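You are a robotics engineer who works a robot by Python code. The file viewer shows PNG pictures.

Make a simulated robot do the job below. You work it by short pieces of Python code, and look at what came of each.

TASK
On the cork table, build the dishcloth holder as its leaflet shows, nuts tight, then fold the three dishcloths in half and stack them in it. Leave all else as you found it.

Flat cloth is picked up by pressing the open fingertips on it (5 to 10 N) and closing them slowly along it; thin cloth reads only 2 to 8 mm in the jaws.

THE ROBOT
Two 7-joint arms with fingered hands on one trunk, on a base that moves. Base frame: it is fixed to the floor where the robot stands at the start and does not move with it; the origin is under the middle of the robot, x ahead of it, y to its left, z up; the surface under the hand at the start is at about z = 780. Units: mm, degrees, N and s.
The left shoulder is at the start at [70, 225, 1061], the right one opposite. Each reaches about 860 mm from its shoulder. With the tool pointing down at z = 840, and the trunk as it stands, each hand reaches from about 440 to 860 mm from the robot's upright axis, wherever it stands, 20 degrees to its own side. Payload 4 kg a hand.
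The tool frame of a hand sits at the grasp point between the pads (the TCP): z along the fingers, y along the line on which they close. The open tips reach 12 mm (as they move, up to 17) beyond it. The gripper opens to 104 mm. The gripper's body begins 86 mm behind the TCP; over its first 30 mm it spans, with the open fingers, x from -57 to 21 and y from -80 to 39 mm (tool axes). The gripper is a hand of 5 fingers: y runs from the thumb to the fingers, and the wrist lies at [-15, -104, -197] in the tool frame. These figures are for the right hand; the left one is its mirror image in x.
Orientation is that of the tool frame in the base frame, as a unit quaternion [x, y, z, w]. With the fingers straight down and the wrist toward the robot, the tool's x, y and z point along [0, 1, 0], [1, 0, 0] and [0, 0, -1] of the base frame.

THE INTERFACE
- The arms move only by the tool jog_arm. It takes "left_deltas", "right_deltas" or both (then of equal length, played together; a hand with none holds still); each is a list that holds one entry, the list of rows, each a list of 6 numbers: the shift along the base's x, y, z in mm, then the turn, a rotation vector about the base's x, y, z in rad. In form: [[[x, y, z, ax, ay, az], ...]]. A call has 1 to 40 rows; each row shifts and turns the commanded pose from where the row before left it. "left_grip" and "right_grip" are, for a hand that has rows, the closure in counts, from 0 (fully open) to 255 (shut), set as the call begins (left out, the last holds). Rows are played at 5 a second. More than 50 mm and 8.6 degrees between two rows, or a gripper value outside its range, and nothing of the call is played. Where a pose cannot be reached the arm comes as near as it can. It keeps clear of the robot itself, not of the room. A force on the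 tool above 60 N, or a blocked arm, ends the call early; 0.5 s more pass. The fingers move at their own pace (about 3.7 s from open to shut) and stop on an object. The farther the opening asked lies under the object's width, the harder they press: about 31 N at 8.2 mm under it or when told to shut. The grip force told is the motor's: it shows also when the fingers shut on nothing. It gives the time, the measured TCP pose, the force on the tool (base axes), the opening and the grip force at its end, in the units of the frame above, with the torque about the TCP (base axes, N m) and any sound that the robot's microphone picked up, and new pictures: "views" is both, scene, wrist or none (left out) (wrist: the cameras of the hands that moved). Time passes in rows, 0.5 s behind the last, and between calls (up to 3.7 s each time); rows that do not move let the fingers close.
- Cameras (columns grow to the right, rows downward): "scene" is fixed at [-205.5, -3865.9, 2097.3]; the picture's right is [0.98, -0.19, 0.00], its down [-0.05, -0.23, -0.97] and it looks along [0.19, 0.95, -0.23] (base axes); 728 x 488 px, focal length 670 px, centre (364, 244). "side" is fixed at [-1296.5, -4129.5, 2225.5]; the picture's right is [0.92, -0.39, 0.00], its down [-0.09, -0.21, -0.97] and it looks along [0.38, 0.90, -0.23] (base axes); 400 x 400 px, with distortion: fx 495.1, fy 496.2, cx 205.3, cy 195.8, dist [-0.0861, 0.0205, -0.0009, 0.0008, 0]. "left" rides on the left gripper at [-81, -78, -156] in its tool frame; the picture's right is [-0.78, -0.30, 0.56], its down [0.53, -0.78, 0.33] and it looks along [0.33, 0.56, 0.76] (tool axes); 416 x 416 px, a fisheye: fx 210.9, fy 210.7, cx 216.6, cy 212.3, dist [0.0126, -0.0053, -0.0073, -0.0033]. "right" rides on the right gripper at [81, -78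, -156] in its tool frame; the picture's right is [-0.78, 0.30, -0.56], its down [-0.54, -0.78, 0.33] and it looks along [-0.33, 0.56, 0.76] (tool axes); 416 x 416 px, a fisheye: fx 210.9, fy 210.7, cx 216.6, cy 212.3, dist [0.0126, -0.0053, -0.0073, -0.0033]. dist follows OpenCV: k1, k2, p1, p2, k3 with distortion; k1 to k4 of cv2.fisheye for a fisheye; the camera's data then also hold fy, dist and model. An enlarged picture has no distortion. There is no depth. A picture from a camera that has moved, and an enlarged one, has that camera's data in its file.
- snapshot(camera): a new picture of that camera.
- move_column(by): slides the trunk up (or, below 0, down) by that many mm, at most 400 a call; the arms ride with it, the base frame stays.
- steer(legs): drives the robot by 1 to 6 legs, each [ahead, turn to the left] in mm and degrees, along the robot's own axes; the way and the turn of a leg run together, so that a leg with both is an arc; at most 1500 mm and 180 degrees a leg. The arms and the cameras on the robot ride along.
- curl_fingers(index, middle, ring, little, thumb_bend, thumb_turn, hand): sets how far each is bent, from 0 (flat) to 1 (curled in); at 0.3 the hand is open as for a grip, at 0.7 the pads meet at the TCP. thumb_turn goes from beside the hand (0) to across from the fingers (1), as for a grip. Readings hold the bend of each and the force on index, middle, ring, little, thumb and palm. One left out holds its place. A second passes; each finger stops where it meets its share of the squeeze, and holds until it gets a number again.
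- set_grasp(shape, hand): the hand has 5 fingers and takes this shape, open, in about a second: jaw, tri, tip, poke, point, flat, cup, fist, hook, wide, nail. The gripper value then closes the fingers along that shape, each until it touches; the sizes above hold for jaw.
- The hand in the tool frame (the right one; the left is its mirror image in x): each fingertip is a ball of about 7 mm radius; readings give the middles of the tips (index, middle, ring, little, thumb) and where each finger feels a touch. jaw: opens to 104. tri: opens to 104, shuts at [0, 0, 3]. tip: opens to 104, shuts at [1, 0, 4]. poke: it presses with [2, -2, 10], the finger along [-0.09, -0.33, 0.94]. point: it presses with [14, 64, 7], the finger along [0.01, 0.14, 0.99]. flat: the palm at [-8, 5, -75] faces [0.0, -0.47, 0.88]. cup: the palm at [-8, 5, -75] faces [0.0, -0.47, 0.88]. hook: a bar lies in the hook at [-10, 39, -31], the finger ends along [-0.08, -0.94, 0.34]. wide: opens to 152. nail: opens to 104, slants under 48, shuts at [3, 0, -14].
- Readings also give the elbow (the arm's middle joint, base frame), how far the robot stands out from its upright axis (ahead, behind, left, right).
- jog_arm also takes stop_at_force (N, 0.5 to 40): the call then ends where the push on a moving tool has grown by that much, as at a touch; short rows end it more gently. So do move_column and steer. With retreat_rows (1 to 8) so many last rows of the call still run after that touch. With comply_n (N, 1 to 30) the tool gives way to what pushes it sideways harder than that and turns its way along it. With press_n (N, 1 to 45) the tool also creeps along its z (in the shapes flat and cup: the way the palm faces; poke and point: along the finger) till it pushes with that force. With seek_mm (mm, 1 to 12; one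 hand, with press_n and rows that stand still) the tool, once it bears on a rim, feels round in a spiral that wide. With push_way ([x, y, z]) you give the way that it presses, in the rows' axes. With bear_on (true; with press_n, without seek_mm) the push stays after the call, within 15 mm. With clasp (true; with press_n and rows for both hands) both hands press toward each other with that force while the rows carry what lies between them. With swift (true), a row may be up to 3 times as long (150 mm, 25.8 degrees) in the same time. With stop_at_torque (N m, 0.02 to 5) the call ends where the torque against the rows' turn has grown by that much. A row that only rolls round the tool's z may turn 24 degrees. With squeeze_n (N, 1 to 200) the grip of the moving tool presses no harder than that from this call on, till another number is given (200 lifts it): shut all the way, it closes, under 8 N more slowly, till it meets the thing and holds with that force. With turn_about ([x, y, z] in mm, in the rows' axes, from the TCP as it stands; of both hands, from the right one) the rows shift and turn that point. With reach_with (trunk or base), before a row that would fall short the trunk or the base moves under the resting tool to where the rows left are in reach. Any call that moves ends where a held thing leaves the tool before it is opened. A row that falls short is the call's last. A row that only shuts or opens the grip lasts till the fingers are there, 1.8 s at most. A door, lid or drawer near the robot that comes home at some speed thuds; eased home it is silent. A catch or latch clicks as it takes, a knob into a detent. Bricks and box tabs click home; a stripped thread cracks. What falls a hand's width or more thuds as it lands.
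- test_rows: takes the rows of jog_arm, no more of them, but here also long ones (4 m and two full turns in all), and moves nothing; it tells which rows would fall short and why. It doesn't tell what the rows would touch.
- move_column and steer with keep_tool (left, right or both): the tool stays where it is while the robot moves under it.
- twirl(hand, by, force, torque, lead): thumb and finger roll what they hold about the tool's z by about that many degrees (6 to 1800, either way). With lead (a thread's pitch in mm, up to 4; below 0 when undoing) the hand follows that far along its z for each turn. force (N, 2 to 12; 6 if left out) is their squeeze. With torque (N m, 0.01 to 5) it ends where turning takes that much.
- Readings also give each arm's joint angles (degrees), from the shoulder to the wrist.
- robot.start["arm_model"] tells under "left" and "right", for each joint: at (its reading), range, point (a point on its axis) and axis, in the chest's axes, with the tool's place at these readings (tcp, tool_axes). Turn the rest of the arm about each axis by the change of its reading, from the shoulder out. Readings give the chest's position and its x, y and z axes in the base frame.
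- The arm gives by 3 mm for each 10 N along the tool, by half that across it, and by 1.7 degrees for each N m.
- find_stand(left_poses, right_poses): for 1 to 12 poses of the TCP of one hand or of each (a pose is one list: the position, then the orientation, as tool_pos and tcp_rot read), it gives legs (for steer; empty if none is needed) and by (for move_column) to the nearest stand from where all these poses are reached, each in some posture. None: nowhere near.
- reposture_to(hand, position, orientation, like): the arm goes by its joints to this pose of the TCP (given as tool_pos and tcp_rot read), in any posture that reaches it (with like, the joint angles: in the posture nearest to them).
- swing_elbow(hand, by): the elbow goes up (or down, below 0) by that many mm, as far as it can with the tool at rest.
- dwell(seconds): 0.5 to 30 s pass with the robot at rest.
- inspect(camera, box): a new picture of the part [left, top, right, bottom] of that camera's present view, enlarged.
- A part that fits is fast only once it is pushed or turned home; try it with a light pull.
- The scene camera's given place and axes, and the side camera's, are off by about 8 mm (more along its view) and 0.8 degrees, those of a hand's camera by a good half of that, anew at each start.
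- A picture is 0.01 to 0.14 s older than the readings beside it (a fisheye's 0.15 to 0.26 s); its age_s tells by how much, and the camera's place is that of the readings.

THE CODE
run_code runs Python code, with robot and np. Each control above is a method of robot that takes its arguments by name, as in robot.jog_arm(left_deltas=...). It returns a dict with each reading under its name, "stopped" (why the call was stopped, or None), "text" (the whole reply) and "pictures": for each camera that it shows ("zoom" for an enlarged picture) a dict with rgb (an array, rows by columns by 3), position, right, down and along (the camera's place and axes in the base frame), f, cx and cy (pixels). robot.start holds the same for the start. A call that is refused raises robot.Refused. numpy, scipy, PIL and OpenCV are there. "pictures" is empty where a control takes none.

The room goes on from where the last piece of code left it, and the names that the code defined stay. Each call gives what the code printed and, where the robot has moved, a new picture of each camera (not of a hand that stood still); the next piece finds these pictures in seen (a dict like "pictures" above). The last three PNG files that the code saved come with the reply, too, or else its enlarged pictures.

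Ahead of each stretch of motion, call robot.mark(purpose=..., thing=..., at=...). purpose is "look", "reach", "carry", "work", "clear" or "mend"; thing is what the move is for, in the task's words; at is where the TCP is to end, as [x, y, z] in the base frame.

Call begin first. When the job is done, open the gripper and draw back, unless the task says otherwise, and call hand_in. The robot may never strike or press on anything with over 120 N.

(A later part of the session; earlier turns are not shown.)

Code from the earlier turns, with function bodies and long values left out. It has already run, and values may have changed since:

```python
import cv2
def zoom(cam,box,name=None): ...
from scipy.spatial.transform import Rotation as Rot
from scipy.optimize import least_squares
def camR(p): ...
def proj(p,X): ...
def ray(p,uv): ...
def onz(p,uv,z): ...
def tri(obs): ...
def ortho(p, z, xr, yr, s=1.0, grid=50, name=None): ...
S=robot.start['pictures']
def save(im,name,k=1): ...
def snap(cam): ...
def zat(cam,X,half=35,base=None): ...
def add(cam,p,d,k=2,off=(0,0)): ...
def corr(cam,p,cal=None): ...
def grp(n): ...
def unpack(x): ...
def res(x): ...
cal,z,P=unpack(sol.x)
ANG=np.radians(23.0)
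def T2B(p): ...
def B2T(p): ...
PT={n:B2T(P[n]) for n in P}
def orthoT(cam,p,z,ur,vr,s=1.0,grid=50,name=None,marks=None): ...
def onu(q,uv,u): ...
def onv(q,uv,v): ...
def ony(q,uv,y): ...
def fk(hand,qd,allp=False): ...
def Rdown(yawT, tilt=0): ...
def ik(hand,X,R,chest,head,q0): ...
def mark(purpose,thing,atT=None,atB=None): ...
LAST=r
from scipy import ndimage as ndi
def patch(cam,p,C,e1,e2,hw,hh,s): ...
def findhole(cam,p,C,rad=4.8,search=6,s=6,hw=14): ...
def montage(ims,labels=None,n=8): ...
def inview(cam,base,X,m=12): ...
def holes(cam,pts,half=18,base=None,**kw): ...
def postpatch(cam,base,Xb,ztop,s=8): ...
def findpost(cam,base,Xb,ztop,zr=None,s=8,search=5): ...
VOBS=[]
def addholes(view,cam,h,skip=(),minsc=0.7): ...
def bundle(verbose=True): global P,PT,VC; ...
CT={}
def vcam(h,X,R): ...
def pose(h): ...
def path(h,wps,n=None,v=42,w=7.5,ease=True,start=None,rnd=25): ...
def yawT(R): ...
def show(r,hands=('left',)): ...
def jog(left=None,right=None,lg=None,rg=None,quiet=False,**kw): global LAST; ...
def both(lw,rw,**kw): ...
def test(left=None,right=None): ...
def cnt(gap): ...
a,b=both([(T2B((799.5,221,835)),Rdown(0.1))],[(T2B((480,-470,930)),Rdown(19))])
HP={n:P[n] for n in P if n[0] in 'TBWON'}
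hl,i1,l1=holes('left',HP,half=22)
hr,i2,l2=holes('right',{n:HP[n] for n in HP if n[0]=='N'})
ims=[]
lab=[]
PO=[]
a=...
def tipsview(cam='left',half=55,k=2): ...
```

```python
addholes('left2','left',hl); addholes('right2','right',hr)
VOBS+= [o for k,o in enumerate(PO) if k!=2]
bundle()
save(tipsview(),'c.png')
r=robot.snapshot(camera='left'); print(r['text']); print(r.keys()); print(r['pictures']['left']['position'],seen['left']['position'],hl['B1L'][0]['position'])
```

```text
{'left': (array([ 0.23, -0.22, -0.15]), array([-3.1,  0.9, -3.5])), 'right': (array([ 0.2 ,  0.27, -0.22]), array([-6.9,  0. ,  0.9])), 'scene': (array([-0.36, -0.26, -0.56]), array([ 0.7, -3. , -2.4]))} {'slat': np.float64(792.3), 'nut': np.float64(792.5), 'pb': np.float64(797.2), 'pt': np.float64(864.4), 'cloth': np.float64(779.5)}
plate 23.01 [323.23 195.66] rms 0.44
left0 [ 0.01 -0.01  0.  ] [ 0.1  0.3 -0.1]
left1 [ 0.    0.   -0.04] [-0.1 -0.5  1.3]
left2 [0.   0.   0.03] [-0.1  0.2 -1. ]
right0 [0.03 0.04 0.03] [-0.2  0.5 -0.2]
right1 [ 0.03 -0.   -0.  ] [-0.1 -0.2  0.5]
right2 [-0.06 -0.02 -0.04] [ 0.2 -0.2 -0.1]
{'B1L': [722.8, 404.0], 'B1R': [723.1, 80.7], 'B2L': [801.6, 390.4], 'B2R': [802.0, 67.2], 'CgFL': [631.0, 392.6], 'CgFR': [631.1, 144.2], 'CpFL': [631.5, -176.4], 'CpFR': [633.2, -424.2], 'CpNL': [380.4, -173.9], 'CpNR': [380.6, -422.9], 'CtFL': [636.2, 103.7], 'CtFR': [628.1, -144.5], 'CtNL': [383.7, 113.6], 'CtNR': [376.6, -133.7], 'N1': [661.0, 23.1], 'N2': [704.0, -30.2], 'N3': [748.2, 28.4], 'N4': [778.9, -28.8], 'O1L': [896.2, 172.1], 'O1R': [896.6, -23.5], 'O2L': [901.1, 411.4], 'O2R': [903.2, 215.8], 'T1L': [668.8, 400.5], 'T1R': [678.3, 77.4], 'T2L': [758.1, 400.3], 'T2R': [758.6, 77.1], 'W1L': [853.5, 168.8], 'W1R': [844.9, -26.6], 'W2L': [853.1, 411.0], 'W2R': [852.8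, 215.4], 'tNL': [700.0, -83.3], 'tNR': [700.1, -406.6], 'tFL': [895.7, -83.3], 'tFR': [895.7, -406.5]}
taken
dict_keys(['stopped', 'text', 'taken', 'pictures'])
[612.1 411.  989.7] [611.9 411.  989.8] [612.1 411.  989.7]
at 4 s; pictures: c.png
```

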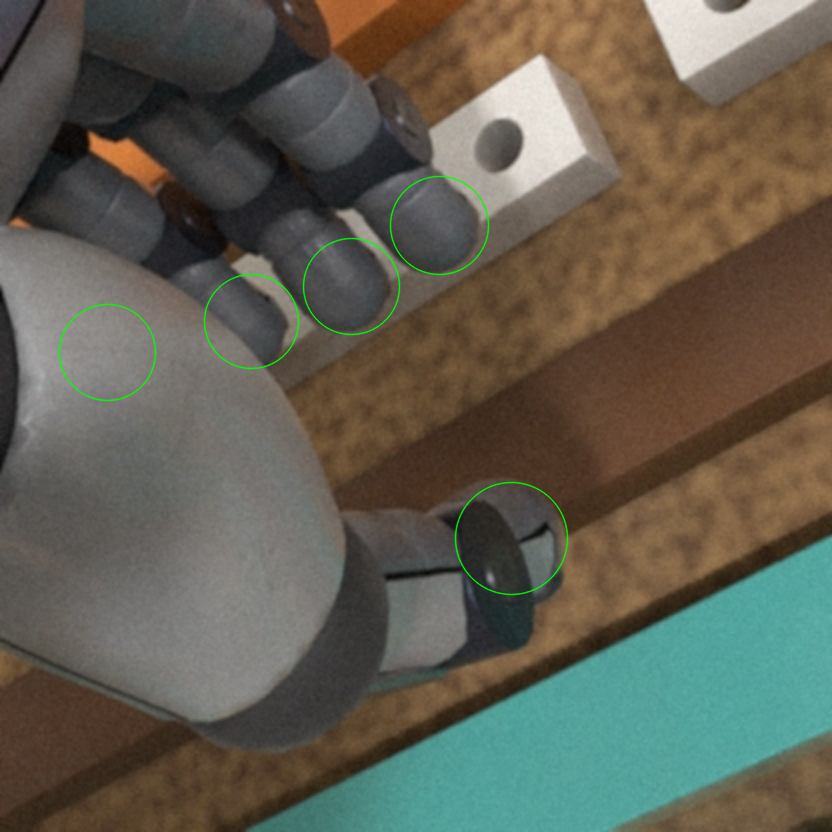

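```python
def slatT(k):
    a,b=PT[k+'L'],PT[k+'R']; d=a-b
    return (a+b)/2,np.degrees(np.arctan2(-d[0],d[1]))
c,y=slatT('B2'); print(c,y)
g=np.array([c[0]+0.5,c[1]-3,792.0])
mark('reach','brown slat',g)
rows=path('left',[(T2B([g[0],g[1],812]),Rdown(y)),(T2B(g),None)],v=12,rnd=6)
r=jog(rows,stop_at_force=8)
save(tipsview(),'c.png')
```

```text
[801.77874337 228.82382106 792.31643376] 0.08036513293291943
t 6.9 stopped stopped in row 6 (left hand): the force on the tool changed by as much as was asked; the commanded pose now lies on the row's line, as far along as the tool got []
left T [803.  225.  804.1] yaw -0.32 zax [ 0.013  0.002 -1.   ] F [-1.2  1.   4.2] gap 30.2 gf 0.1 ff [0.0, 4.3, 0.1, 0.1, 0.0, 0.0]
   tips [[-5.6, 21.9, 4.1], [11.1, 21.7, 4.5], [26.5, 23.4, 0.2], [43.4, 24.7, -12.2], [0.3, -23.3, 3.4]] q [49.0, 102.0, -67.0, 115.0, 57.0, -45.0, 56.0] elb [ 454.  407. 1100.] chestz 1061.3
at 7 s; pictures: scene, left, side, c.png
```

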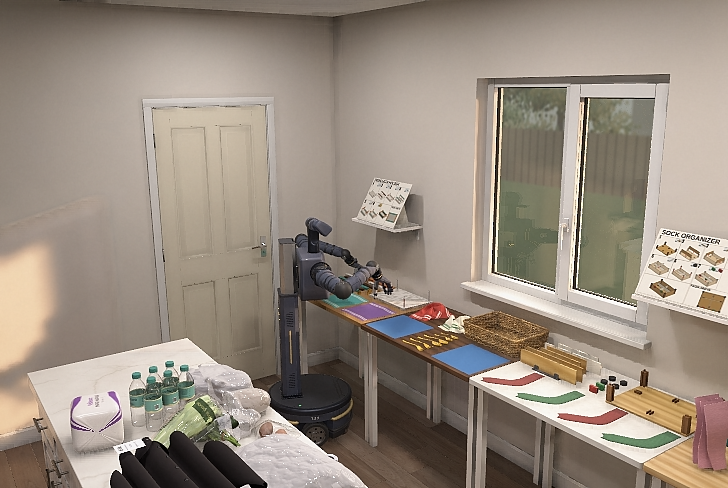

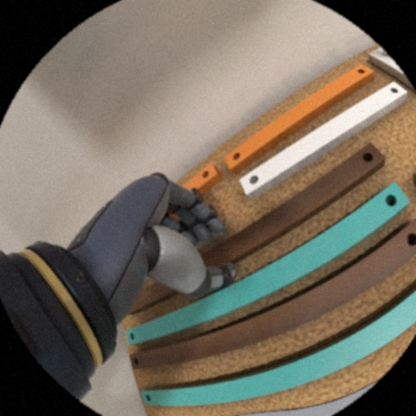

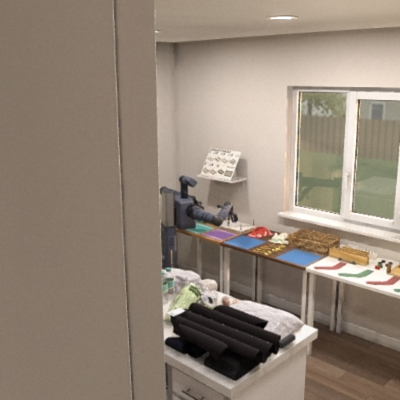

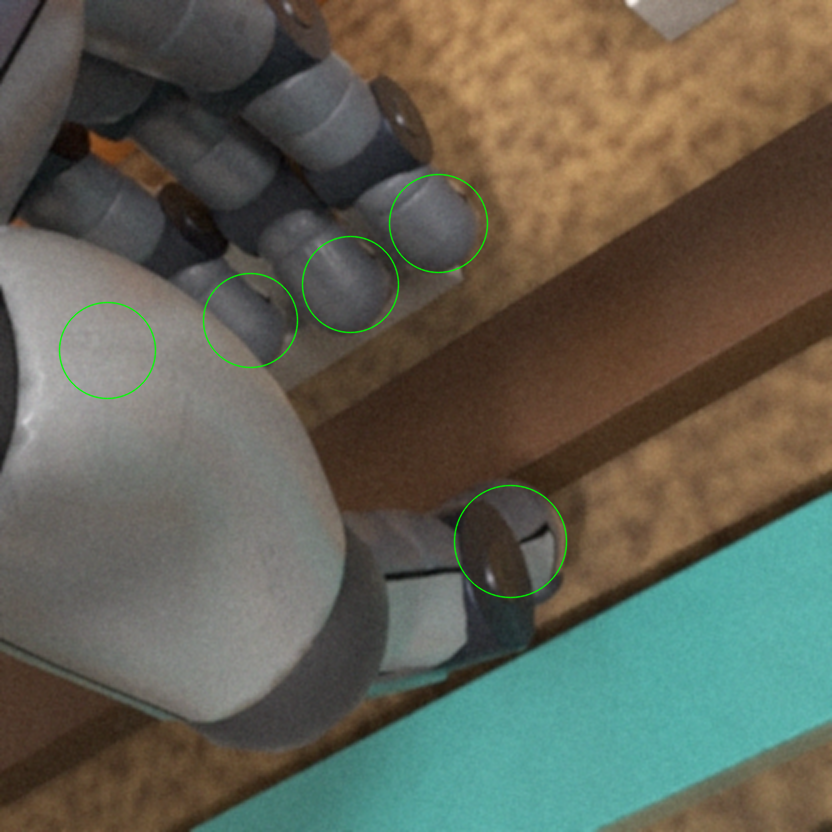

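```python
print(r['text'])
p=zat('left',T2B((840,225,792)),45); save(p['rgb'],'a.png',2)
z6=zoom('scene',[315,255,400,310]); save(z6['rgb'],'b.png',2)
pr_=zat('right',T2B((820,230,800)),25); save(pr_['rgb'],'c.png',2)
```

```text
time_s: 6.9
left_tool_pos: [651.2, 520.9, 804.1]
left_tcp_rot: [0.554, 0.832, 0.006, 0.003]
left_wrist_force: [-1.5, 0.4, 4.2]
left_ft_torque: [-0.22, -0.11, -0.15]
left_finger_gap: 30.2
left_grasp_force: 0.1
left_shape: jaw
left_bend: [0.58, 0.58, 0.58, 0.58, 0.58, 1.0]
left_finger forces: [0.0, 4.3, 0.1, 0.1, 0.0, 0.0]
left_fingertips: [[-5.6, 21.9, 4.1], [11.1, 21.7, 4.5], [26.5, 23.4, 0.2], [43.4, 24.7, -12.2], [0.3, -23.3, 3.4]]
left_touch: [-, [10.1, 23.7, 10.3], -, -, -]
left_joint angles: [48.8, 101.8, -66.7, 115.4, 57.3, -44.8, 56.0]
left_elbow: [259.0, 552.0, 1100.0]
right_tool_pos: [626.1, -245.4, 929.2]
right_tcp_rot: [0.408, 0.913, 0.0, -0.001]
right_wrist_force: [-0.3, 0.7, 0.4]
right_ft_torque: [-0.11, 0.01, -0.13]
right_finger_gap: 103.6
right_grasp_force: 0.1
right_shape: jaw
right_bend: [0.3, 0.3, 0.3, 0.3, 0.3, 0.97]
right_finger forces: [0.0, 0.0, 0.1, 0.0, 0.0, 0.1]
right_fingertips: [[6.1, 58.4, 2.3], [-10.8, 59.5, 4.4], [-28.0, 59.0, 0.0], [-43.4, 57.1, -18.8], [0.2, -59.1, 2.0]]
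right_joint angles: [95.4, 82.8, -81.3, 132.8, -85.9, 63.4, -169.9]
right_elbow: [352.0, -550.0, 1070.0]
left joints allow a turn about the tool's z of: [20.0, -130.0]
trunk travel left (down, up): [-557.0, 383.0]
robot x, y, heading: [218.1, -0.7, -0.1]
stands out: [490.0, 270.0, 610.0, 620.0]
chest position: [220.8, -0.7, 1061.3]
chest axes: [[1.0, 0.0, 0.0008], [0.0, 1.0, 0.0007], [-0.0008, -0.0007, 1.0]]
stopped in row 6 (left hand): the force on the tool changed by as much as was asked; the commanded pose now lies on the row's line, as far along as the tool got
at 7 s; pictures: a.png, b.png, c.png
```

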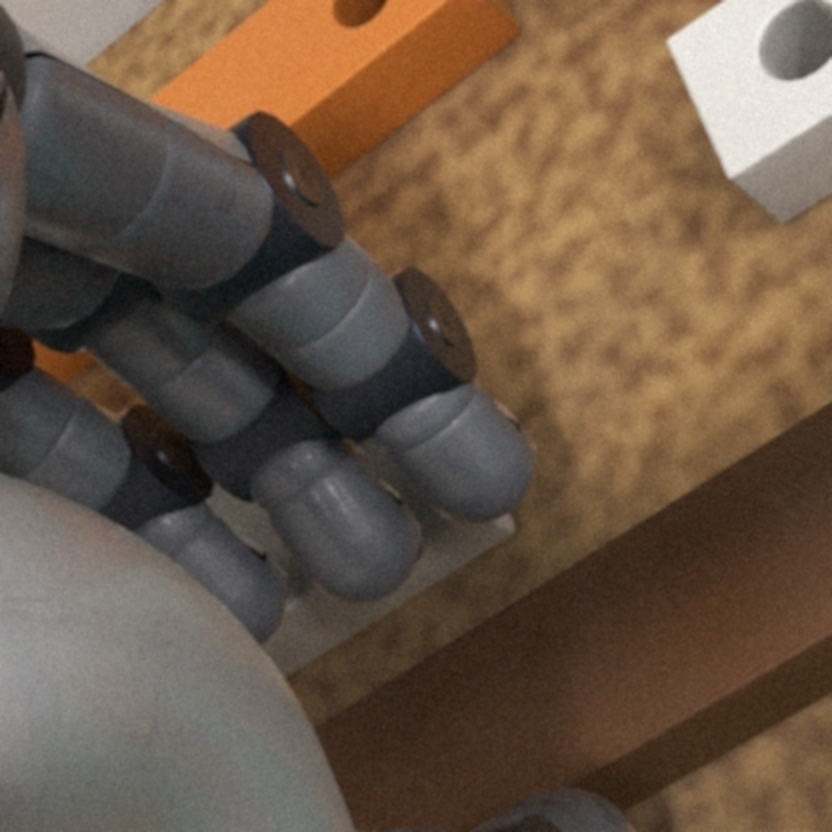

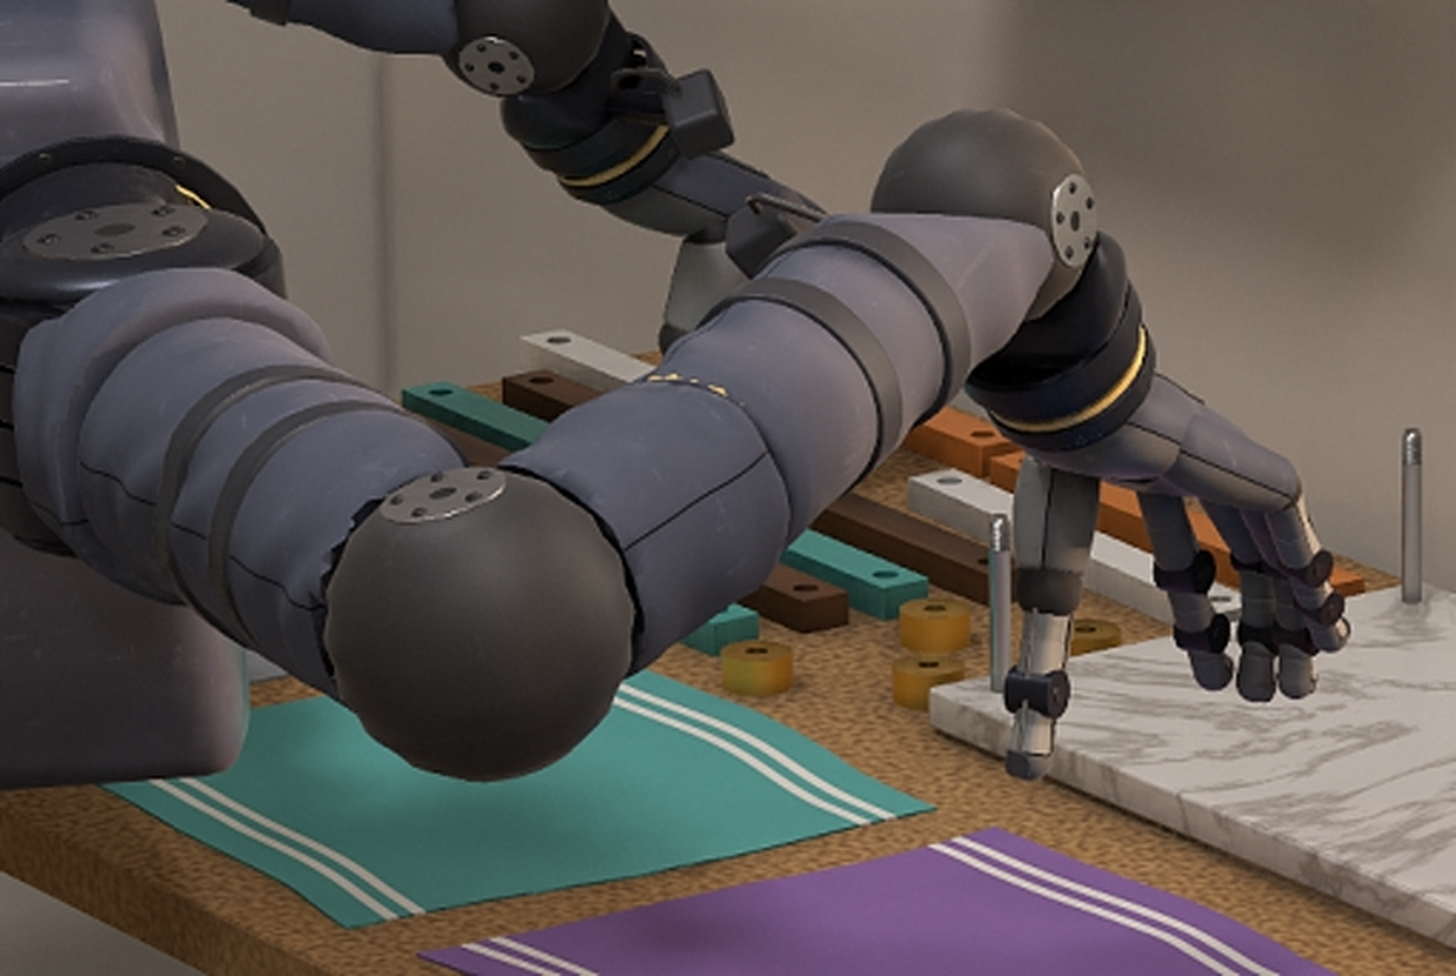

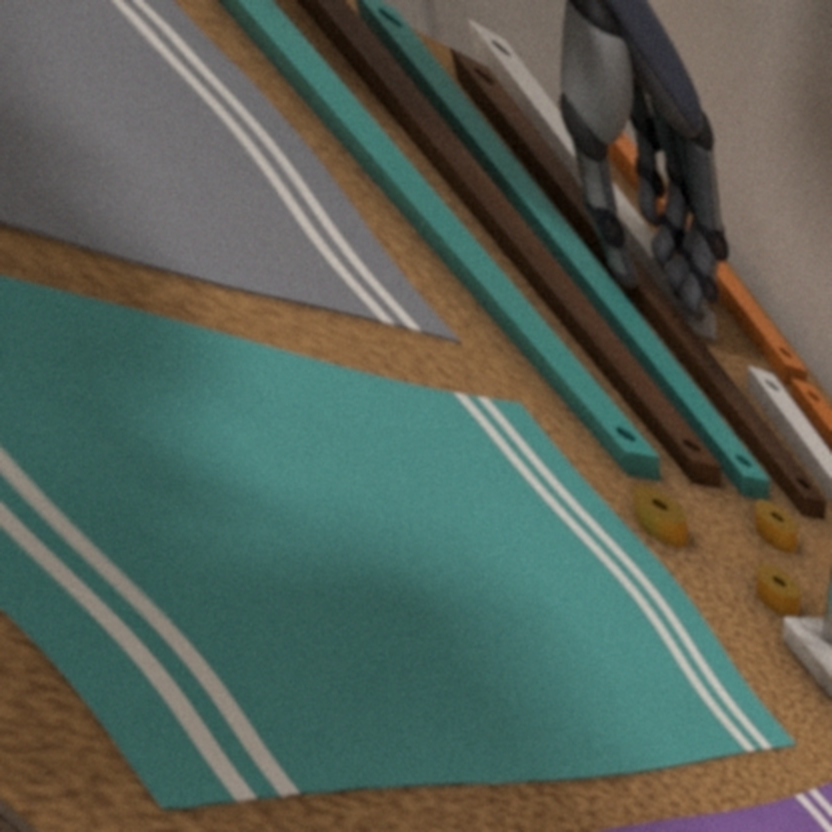

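```python
HP={n:P[n] for n in P if n[0] in 'TBWON' and n not in ('W2L','W2R','O2L')}
hl,i1,l1=holes('left',HP,half=22)
qs=corr('scene',z6); qr=corr('right',pr_)
X,e=tri([(qs,(558/2,341/2)),(qr,(501/2,47/2))]); print(B2T(X),e)
print(B2T(onz(qs,(558/2,341/2),792.3)),B2T(onz(qr,(501/2,47/2),792.3)))
ql=corr('left',p); print('corner',B2T(onz(ql,(515/2,530/2),792.3)),B2T(onz(ql,(515/2,530/2),779.3)),B2T(onz(ql,(288/2,678/2),779.3)),B2T(onz(ql,(288/2,678/2),792.3)))
p2=zat('left',T2B((810,300,792)),70)
orthoT('left',p2,792.3,(740,920),(150,450),4,10,'a.png');
```

```text
left B1L [722.3 403.8 792.3] [-0.5 -0.2] 0.99
left B2L [798.5 391.5 792.3] [-3.  1.] 0.16
left B2R [801.5  66.9 792.3] [-0.5 -0.4] 1.04
left O1L [895.6 171.7 792.3] [-0.6 -0.5] 0.89
left O1R [895.9 -23.7 792.3] [-0.8 -0.2] 0.95
left O2R [902.7 215.5 792.3] [-0.5 -0.3] 0.88
left T1L [668.2 400.4 792.3] [-0.5 -0.1] 0.89
left T2L [757.6 400.1 792.3] [-0.5 -0.2] 0.87
left T2R [758.2  76.7 792.3] [-0.4 -0.4] 1.1
left W1L [853.  168.3 792.3] [-0.5 -0.5] 0.87
[837.50191769 432.82288251 795.05675591] [array([-0.3, -1.3]), array([0.5, 1.6])]
[840.76401168 437.44074465 792.3       ] [843.67461414 444.6379429  792.3       ]
corner [819.89830482 222.44588583 792.3       ] [827.50818699 228.33931448 779.3       ] [827.32990863 265.11331736 779.3       ] [819.73271979 256.60159853 792.3       ]
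at 7 s; pictures: a.png
```

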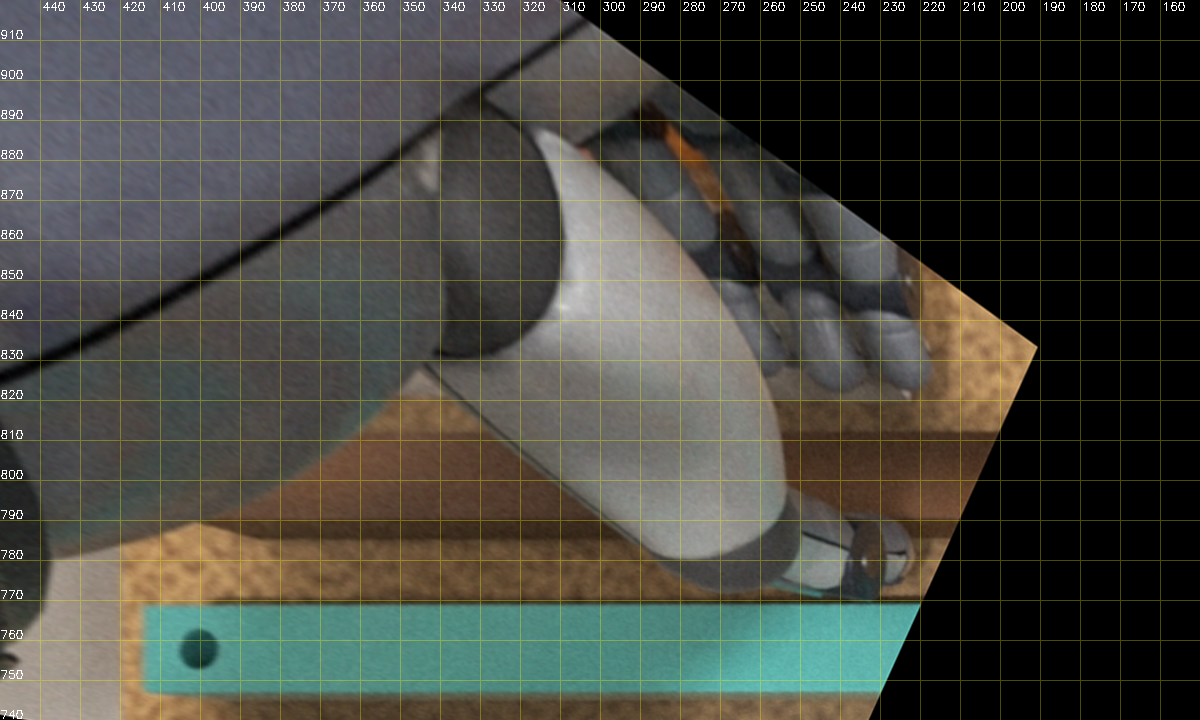

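```python
def camrel(h='left'):
    X,R=pose(h); p=snap(h); return (R.T@(np.array(p['position'])-X)).round(1),np.degrees(Rot.from_matrix(camR(p)@R@CT[h][0].T).as_rotvec()).round(2)
print(camrel(),camrel('right'))
def rel(*ds): return [[float(a) for a in np.r_[T2B(d[:3]),T2B(np.radians(d[3:])) if len(d)>3 else [0,0,0]]] for d in ds]
mark('mend','brown slat',(800.5,224,792))
r=jog(rel((-1,-0.5,1.5),(-1.3,-0.5,0.5),(0,0,-2),(0,0,-3),(0,0,-3),(0,0,-3),(0,0,-2.5)),lg=193,stop_at_force=10)
print(r.get('left_touch'),camrel())
save(tipsview(),'c.png')
```

```text
(array([ -81.4,  -78. , -154.9]), array([ 0.07,  0.01, -0.04])) (array([  81.4,  -76.9, -156.2]), array([ 0.03, -0.12, -0.09]))
t 9.0 stopped stopped in row 7 (left hand): the force on the tool changed by as much as was asked; the commanded pose now lies on the row's line, as far along as the tool got []
left T [800.7 224.6 797.3] yaw -0.16 zax [ 0.009  0.001 -1.   ] F [-0.9  0.5  2.7] gap 26.9 gf 0.0 ff [0.0, 2.3, 0.1, 0.0, 0.0, 0.0]
   tips [[-6.2, 20.0, 3.9], [11.4, 22.9, 4.2], [26.4, 20.3, -0.5], [43.3, 21.7, -11.2], [0.0, -20.1, 3.3]] q [48.0, 102.0, -67.0, 116.0, 56.0, -44.0, 57.0] elb [ 455.  407. 1100.] chestz 1061.2
[None, [11.8, 35.0, 4.3], None, None, None] (array([ -81.2,  -78.4, -154.6]), array([-0.04,  0.02, -0.11]))
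at 9 s; pictures: scene, left, side, c.png
```

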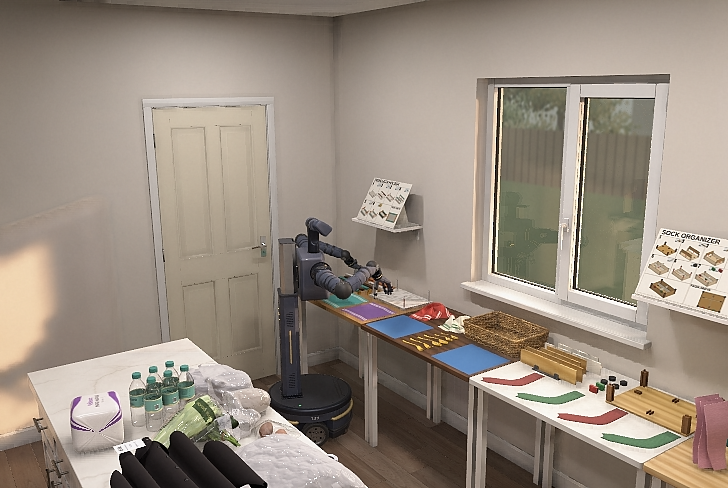

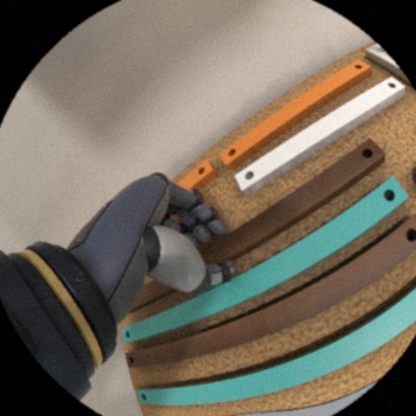

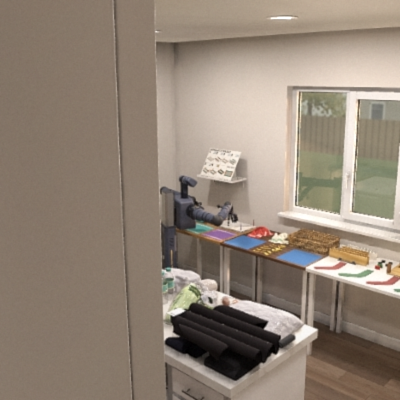

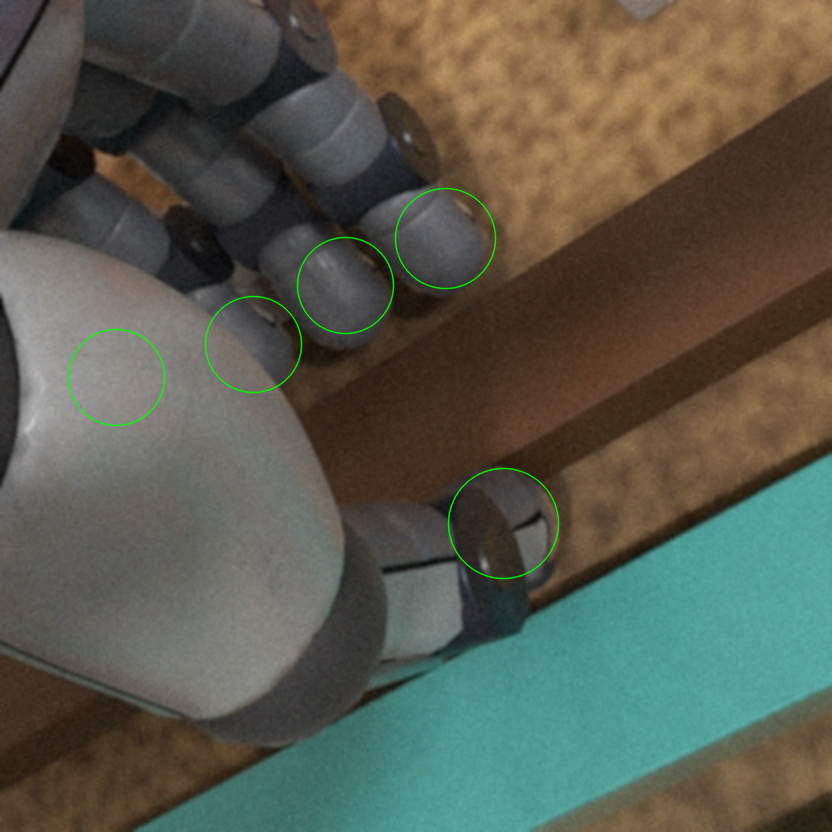

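```python
mark('mend','white slat in the way',(800.7,224.6,797.3))
r=robot.curl_fingers(index=0.49,middle=0.49,ring=0.49,hand='left'); LAST=r; show(r); print(r.get('left_touch'))
save(tipsview(),'c.png')
```

```text
t 10.3 stopped None []
left T [801.  224.3 796.3] yaw -0.16 zax [ 0.006  0.002 -1.   ] F [-0.8  0.4  1. ] gap 39.8 gf 0.3 ff [0.0, 0.0, 0.0, 0.1, 0.2, 0.0]
   tips [[-5.8, 33.8, 3.7], [11.2, 33.0, 5.0], [27.3, 34.9, 0.5], [43.3, 21.7, -11.2], [0.0, -20.1, 3.3]] q [48.0, 102.0, -67.0, 116.0, 56.0, -44.0, 57.0] elb [ 456.  406. 1099.] chestz 1061.3
None
at 10 s; pictures: scene, left, side, c.png
```

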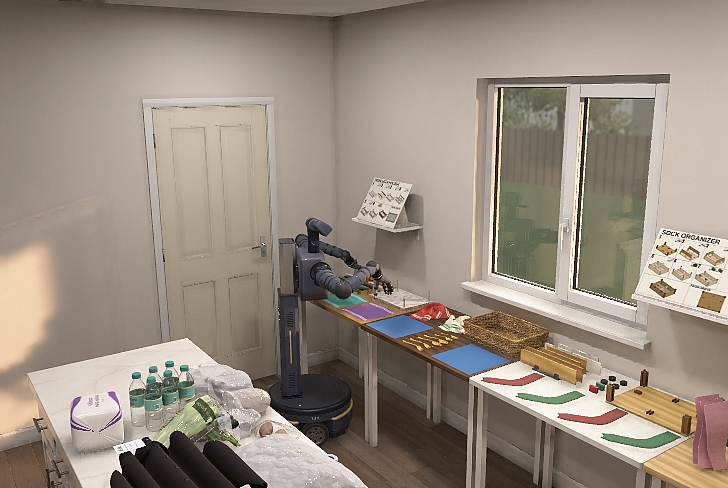

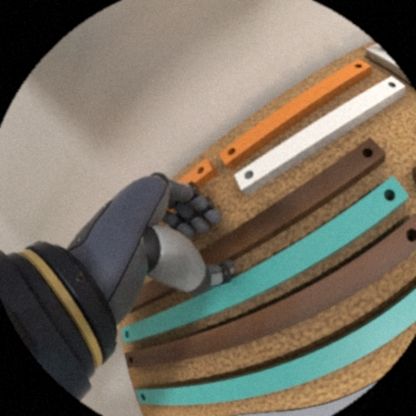

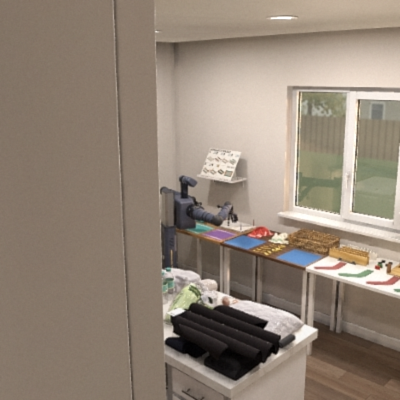

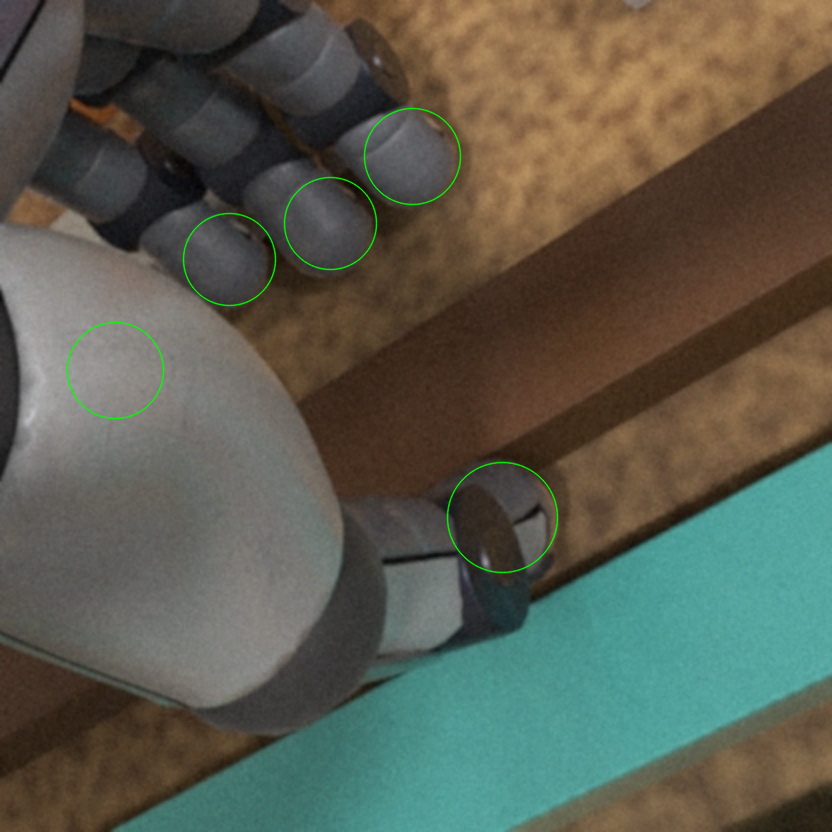

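```python
mark('reach','brown slat',(802,224.3,792))
r=jog(rel((0,0,0),(0.3,0,0),(0.3,0,-1),(0.2,0,-1.7),(0,0,-1.6)),lg=193,stop_at_force=10)
print(r.get('left_touch'))
if r['stopped'] is None:
    r=jog(rel((0,0,0)),lg=255,squeeze_n=22); print(r.get('left_touch'))
save(tipsview(),'c.png')
```

```text
t 11.6 stopped None []
left T [801.  224.5 792.1] yaw -0.16 zax [ 0.004  0.001 -1.   ] F [-0.1  1.8  0.4] gap 26.9 gf 0.1 ff [0.0, 0.0, 0.1, 0.0, 0.0, 0.0]
   tips [[-6.4, 18.8, 3.9], [10.8, 20.2, 3.9], [26.8, 19.8, 0.2], [43.3, 21.7, -11.2], [0.0, -20.1, 3.3]] q [48.0, 101.0, -68.0, 115.0, 56.0, -44.0, 58.0] elb [ 457.  406. 1098.] chestz 1061.3
None
t 12.9 stopped None []
left T [801.  224.3 792.3] yaw -0.32 zax [ 0.006  0.002 -1.   ] F [-0.2  1.8  0.8] gap 15.7 gf 22.0 ff [10.4, 6.1, 2.6, 0.0, 19.0, 0.0]
   tips [[-6.2, 15.1, 3.9], [11.0, 14.2, 3.6], [27.3, 14.5, 0.2], [43.9, 12.0, -11.5], [-1.1, -16.2, 2.4]] q [48.0, 101.0, -68.0, 115.0, 55.0, -44.0, 58.0] elb [ 457.  406. 1098.] chestz 1061.4
[[-5.4, 11.5, 4.6], [9.8, 10.1, 4.4], [27.1, 9.5, 0.0], None, [-0.1, -11.4, 2.5]]
at 13 s; pictures: scene, left, side, c.png
```

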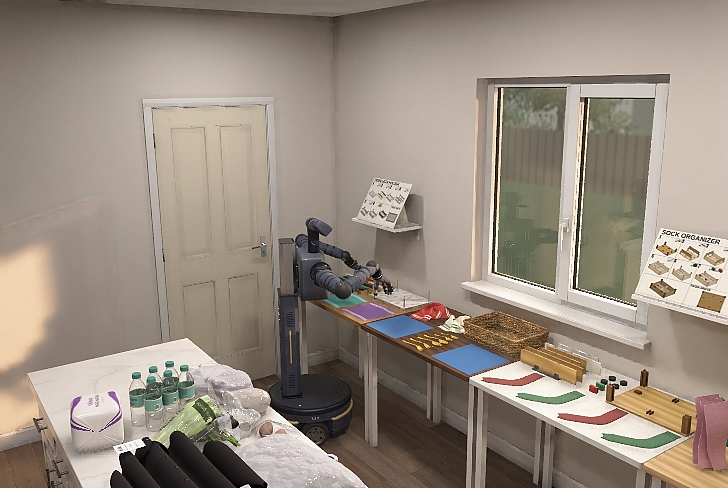

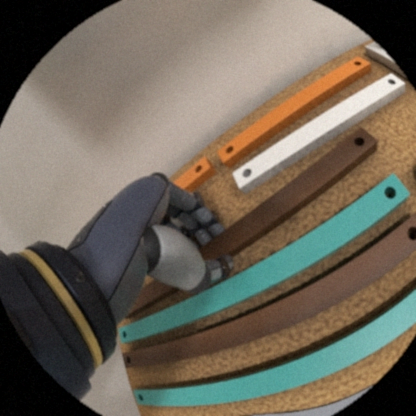

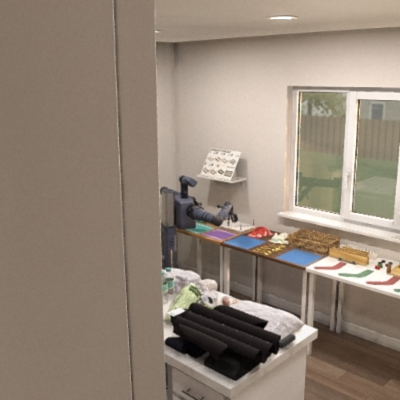

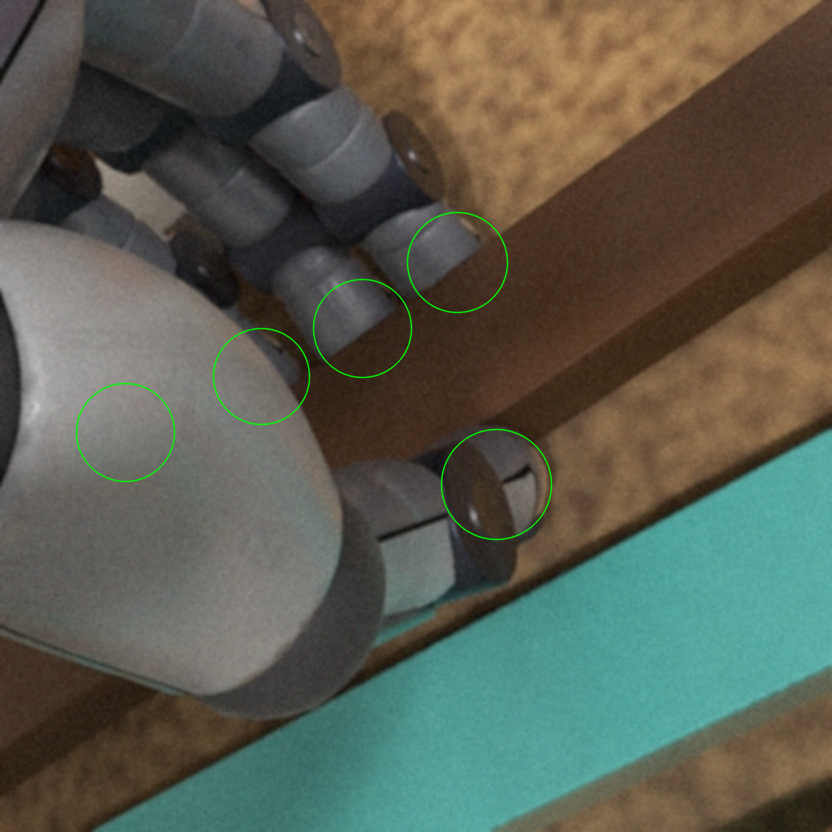

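```python
HMASK={'left':np.array([(-20,245),(62,238),(107,190),(160,168),(203,190),(230,222),(222,243),(239,252),(239,283),(202,299),(162,289),(145,294),(120,328),(115,368),(70,420),(-20,420)],np.float32),
 'right':np.array([(440,235),(355,238),(322,190),(280,165),(218,188),(222,215),(245,235),(222,270),(183,300),(190,325),(245,305),(290,290),(325,340),(330,380),(380,420),(440,420)],np.float32)}
LH={'L':323.2,'S':195.6}; SW,SH,EN=22.0,13.0,14.0
def slat_edges(L):
    # slat frame: x along, y across, z up; origin at the middle of the top face. -> list of (point, tangent, normalA, normalB)
    E=[]; h=L/2+EN; Z=np.array([0,0,1.])
    for sy in (-1,1):
        n=np.array([0,sy,0.])
        for x in np.arange(-h+3,h-2,4.0):
            E.append(([x,sy*SW/2,0],[1,0,0],Z,n,1)); E.append(([x,sy*SW/2,-SH],[1,0,0],-Z,n,0.5))
    for sx in (-1,1):
        n=np.array([sx,0,0.])
        for y in np.arange(-9,9.1,2):
            E.append(([sx*h,y,0],[0,1,0],Z,n,1)); E.append(([sx*h,y,-SH],[0,1,0],-Z,n,0.5))
        for t in np.linspace(0,2*np.pi,24,endpoint=False):
            E.append(([sx*L/2+4.8*np.cos(t),4.8*np.sin(t),0],[-np.sin(t),np.cos(t),0],Z,Z,2))
    return [np.array([e[k] for e in E],float) for k in range(5)]
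def slatviews(cam,C,R,L,xs=None,half=26):
    base=snap(cam); qb=corr(cam,base); V=[]
    for x in (xs if xs is not None else np.linspace(-L/2,L/2,5)):
        X=C+R@[x,0,-4]
        if not inview(cam,base,X,6): continue
        if cam in HMASK and cv2.pointPolygonTest(HMASK[cam],tuple(map(float,proj(qb,X))),True)>12: continue
        V.append((cam,zat(cam,X,half,qb),base))
    return V
def fitslat(V,C,R,L,ranges=(5,2.5,1.2,0.8),prior=(4,4,3,6,4,6),name=None,occl=None,bottom=True):
    Pt,Tn,NA,NB,Wt=slat_edges(L); C0,R0=C.copy(),R.copy(); x=np.zeros(6)
    def ps(x): return C0+R0@x[:3],R0@Rot.from_rotvec(np.radians(x[3:])).as_matrix()
    Gs=[np.log(ndi.gaussian_filter(p['rgb'].astype(float),(1,1,0))+12) for _,p,_ in V]
    for rg in ranges:
        C,R=ps(x); M=[]
        for (cam,p,base),g in zip(V,Gs):
            q=corr(cam,p); X=C+Pt@R.T; d=q['position']-X; dist=np.linalg.norm(d,axis=1); d/=dist[:,None]
            a=((NA@R.T)*d).sum(1); b=((NB@R.T)*d).sum(1); ok=(a>0.08)|(b>0.08)
            if not bottom: ok&=Wt>0.6
            uv=proj(q,X); H,W=g.shape[:2]; ok&=(uv[:,0]>8)&(uv[:,0]<W-8)&(uv[:,1]>8)&(uv[:,1]<H-8)
            if cam in HMASK:
                ub=proj(corr(cam,base),X); ok&=np.array([cv2.pointPolygonTest(HMASK[cam],tuple(map(float,u)),False)<0 for u in ub])
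            if occl is not None: ok&=~occl(cam,X,Pt)
            idx=np.where(ok)[0]
            if not len(idx): continue
            t=proj(q,X[idx]+0.5*Tn[idx]@R.T)-uv[idx]; t/=np.linalg.norm(t,axis=1)[:,None]; n=np.stack([-t[:,1],t[:,0]],1)
            sc=p['f']/((X[idx]-q['position'])@camR(q)[2])
            ss=np.linspace(-1,1,41); off=ss[None]*np.maximum(rg*sc,1.5)[:,None]
            def samp(o,tt):
                c=uv[idx][:,None]+o[...,None]*n[:,None]+tt*t[:,None]-0.5
                return np.stack([ndi.map_coordinates(g[...,k],[c[...,1],c[...,0]],order=1,mode='nearest') for k in range(3)],-1)
            gr=np.linalg.norm(sum(samp(off+.8,tt)-samp(off-.8,tt) for tt in (-1.5,0,1.5))/3,axis=-1)
            k=(gr*np.exp(-ss**2*0.7)).argmax(1); ar=np.arange(len(idx)); good=(gr[ar,k]>0.06)&(k>0)&(k<40)
            M.append((q,idx[good],(uv[idx]+off[ar,k][:,None]*n)[good],n[good],sc[good]))
        def rs(x):
            C,R=ps(x); o=[((proj(q,C+Pt[i]@R.T)-u)*n).sum(1)/np.maximum(0.15*sc,0.5)*np.sqrt(Wt[i]) for q,i,u,n,sc in M if len(i)]
            return np.concatenate(o+[x/np.array(prior)])
        s=least_squares(rs,x,loss='cauchy',f_scale=max(1,rg*1.5)); x=s.x
    C,R=ps(x)
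    if name:
        ims=[]
        for cam,p,_ in V:
            q=corr(cam,p); im=p['rgb'].copy(); X=C+Pt@R.T; d=q['position']-X
            ok=(((NA@R.T)*d).sum(1)>0)|(((NB@R.T)*d).sum(1)>0)
            for u in proj(q,X[ok]): cv2.circle(im,(int((u[0]-.5)*16),int((u[1]-.5)*16)),12,(0,255,0),-1,cv2.LINE_AA,4)
            ims.append(im)
        save(montage(ims,[v[0] for v in V],4),name)
    print('fit n',len(s.fun),'med',np.median(abs(s.fun)).round(2),'x',x.round(2))
    return C,R
def RslatT(yaw): return Rot.from_euler('z',ANG+np.radians(90+yaw)).as_matrix()   # x along +v
def showslat(C,R,L):
    a,b=B2T(C+R@[L/2,0,0]),B2T(C-R@[L/2,0,0]); xa=B2T(R[:,0])
    print('holes +x',a.round(1),' -x',b.round(1),'yaw',(np.degrees(np.arctan2(xa[1],xa[0]))-90).round(2),'pitch',np.degrees(np.arcsin(xa[2])).round(2),'roll',np.degrees(np.arcsin(R[2,1])).round(2))
C=T2B((800.5,228.8,792.3)); R=RslatT(4)
V=slatviews('left',C,R,LH['L'])
C,R=fitslat(V,C,R,LH['L'],name='a.png'); showslat(C,R,LH['L'])
```

```text
fit n 174 med 0.25 x [-1.44 -2.11 -1.01  1.53 -0.03 -0.83]
holes +x [793.8 388.9 791.3]  -x [811.6  66.2 791.2] yaw 3.17 pitch 0.02 roll 1.53
at 13 s; pictures: a.png
```

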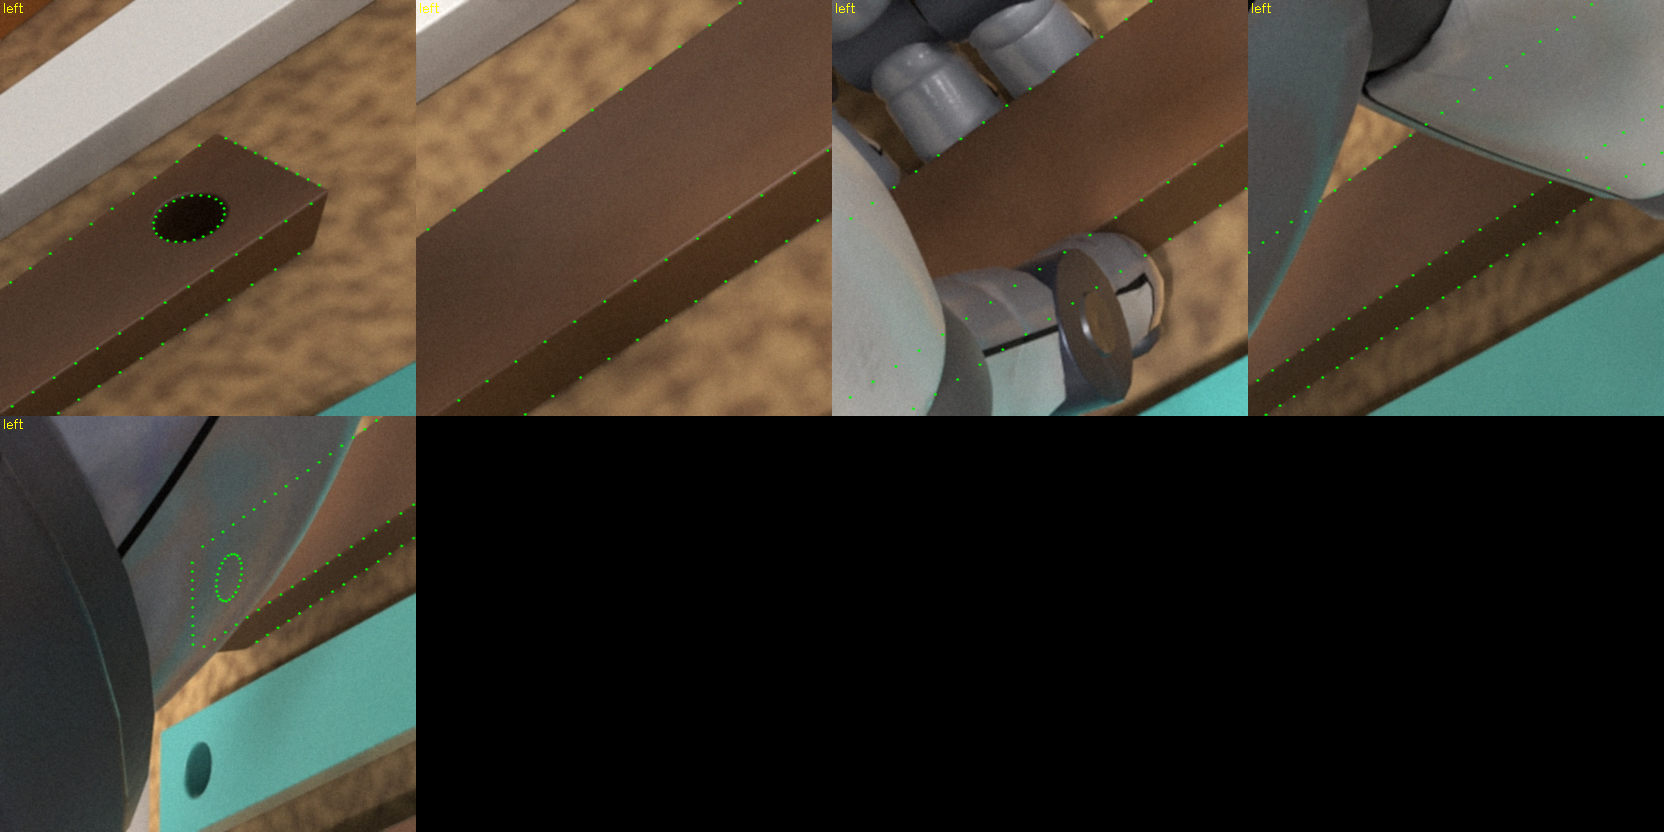

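```python
def inhand(C,R):
    X,Rt=pose('left'); return Rt.T@(C-X),Rt.T@R
def toolfor(IH,C,R):
    Rt=R@IH[1].T; return C-Rt@IH[0],Rt
def target(a,b,ztop):
    A,B=P['t'+a],P['t'+b]; C=(A+B)/2; C[2]=ztop; x=A-B; x[2]=0; x/=np.linalg.norm(x)
    return C,np.array([x,np.cross([0,0,1.],x),[0,0,1.]]).T
def flat(R):
    x=R[:,0].copy(); x[2]=0; x/=np.linalg.norm(x); return np.array([x,np.cross([0,0,1.],x),[0,0,1.]]).T
IH=inhand(C,flat(R)); print(IH)
Xt,Rt=toolfor(IH,*target('FL','FR',889)); print(B2T(Xt),yawT(Rt))
X0,_=pose('left')
rows=path('left',[(X0+[0,0,60],None),(T2B((830,130,908)),Rt),(Xt+T2B([0,50,18]),Rt),(Xt,Rt)],v=38)
t=test(rows)
if t['text'].startswith('every row'):
    mark('carry','brown slat',atB=Xt); r=jog(rows)
```

```text
(array([3.17723604, 1.63960837, 1.02551713]), array([[ 0.99814806, -0.0608086 ,  0.00166141],
       [-0.06081768, -0.99813022,  0.00610519],
       [ 0.00128706, -0.00619493, -0.99997998]]))
[ 893.86720079 -248.0033215   890.01020779] -3.4796269889141347
every row is in reach
left fingertips at the last pose, as now bent (base frame): [[936.0, 120.0, 886.0], [930.0, 136.0, 886.0], [924.0, 151.0, 890.0], [917.0, 165.0, 902.0], [905.0, 115.0, 887.0]]
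t 16.9 stopped None []
left T [ 894.4 -248.1  889.6] yaw -3.3 zax [ 0.001  0.006 -1.   ] F [ 0.4  1.6 -1.1] gap 15.1 gf 21.8 ff [10.6, 6.8, 3.7, 0.0, 20.9, 0.0]
   tips [[-6.2, 15.1, 3.9], [11.0, 14.2, 3.6], [27.4, 13.4, 0.8], [43.9, 12.0, -11.5], [0.3, -15.9, 2.7]] q [77.0, 18.0, -62.0, 72.0, 36.0, -92.0, 62.0] elb [678.  48. 999.] chestz 1061.5
at 17 s; pictures: scene, left, side
```

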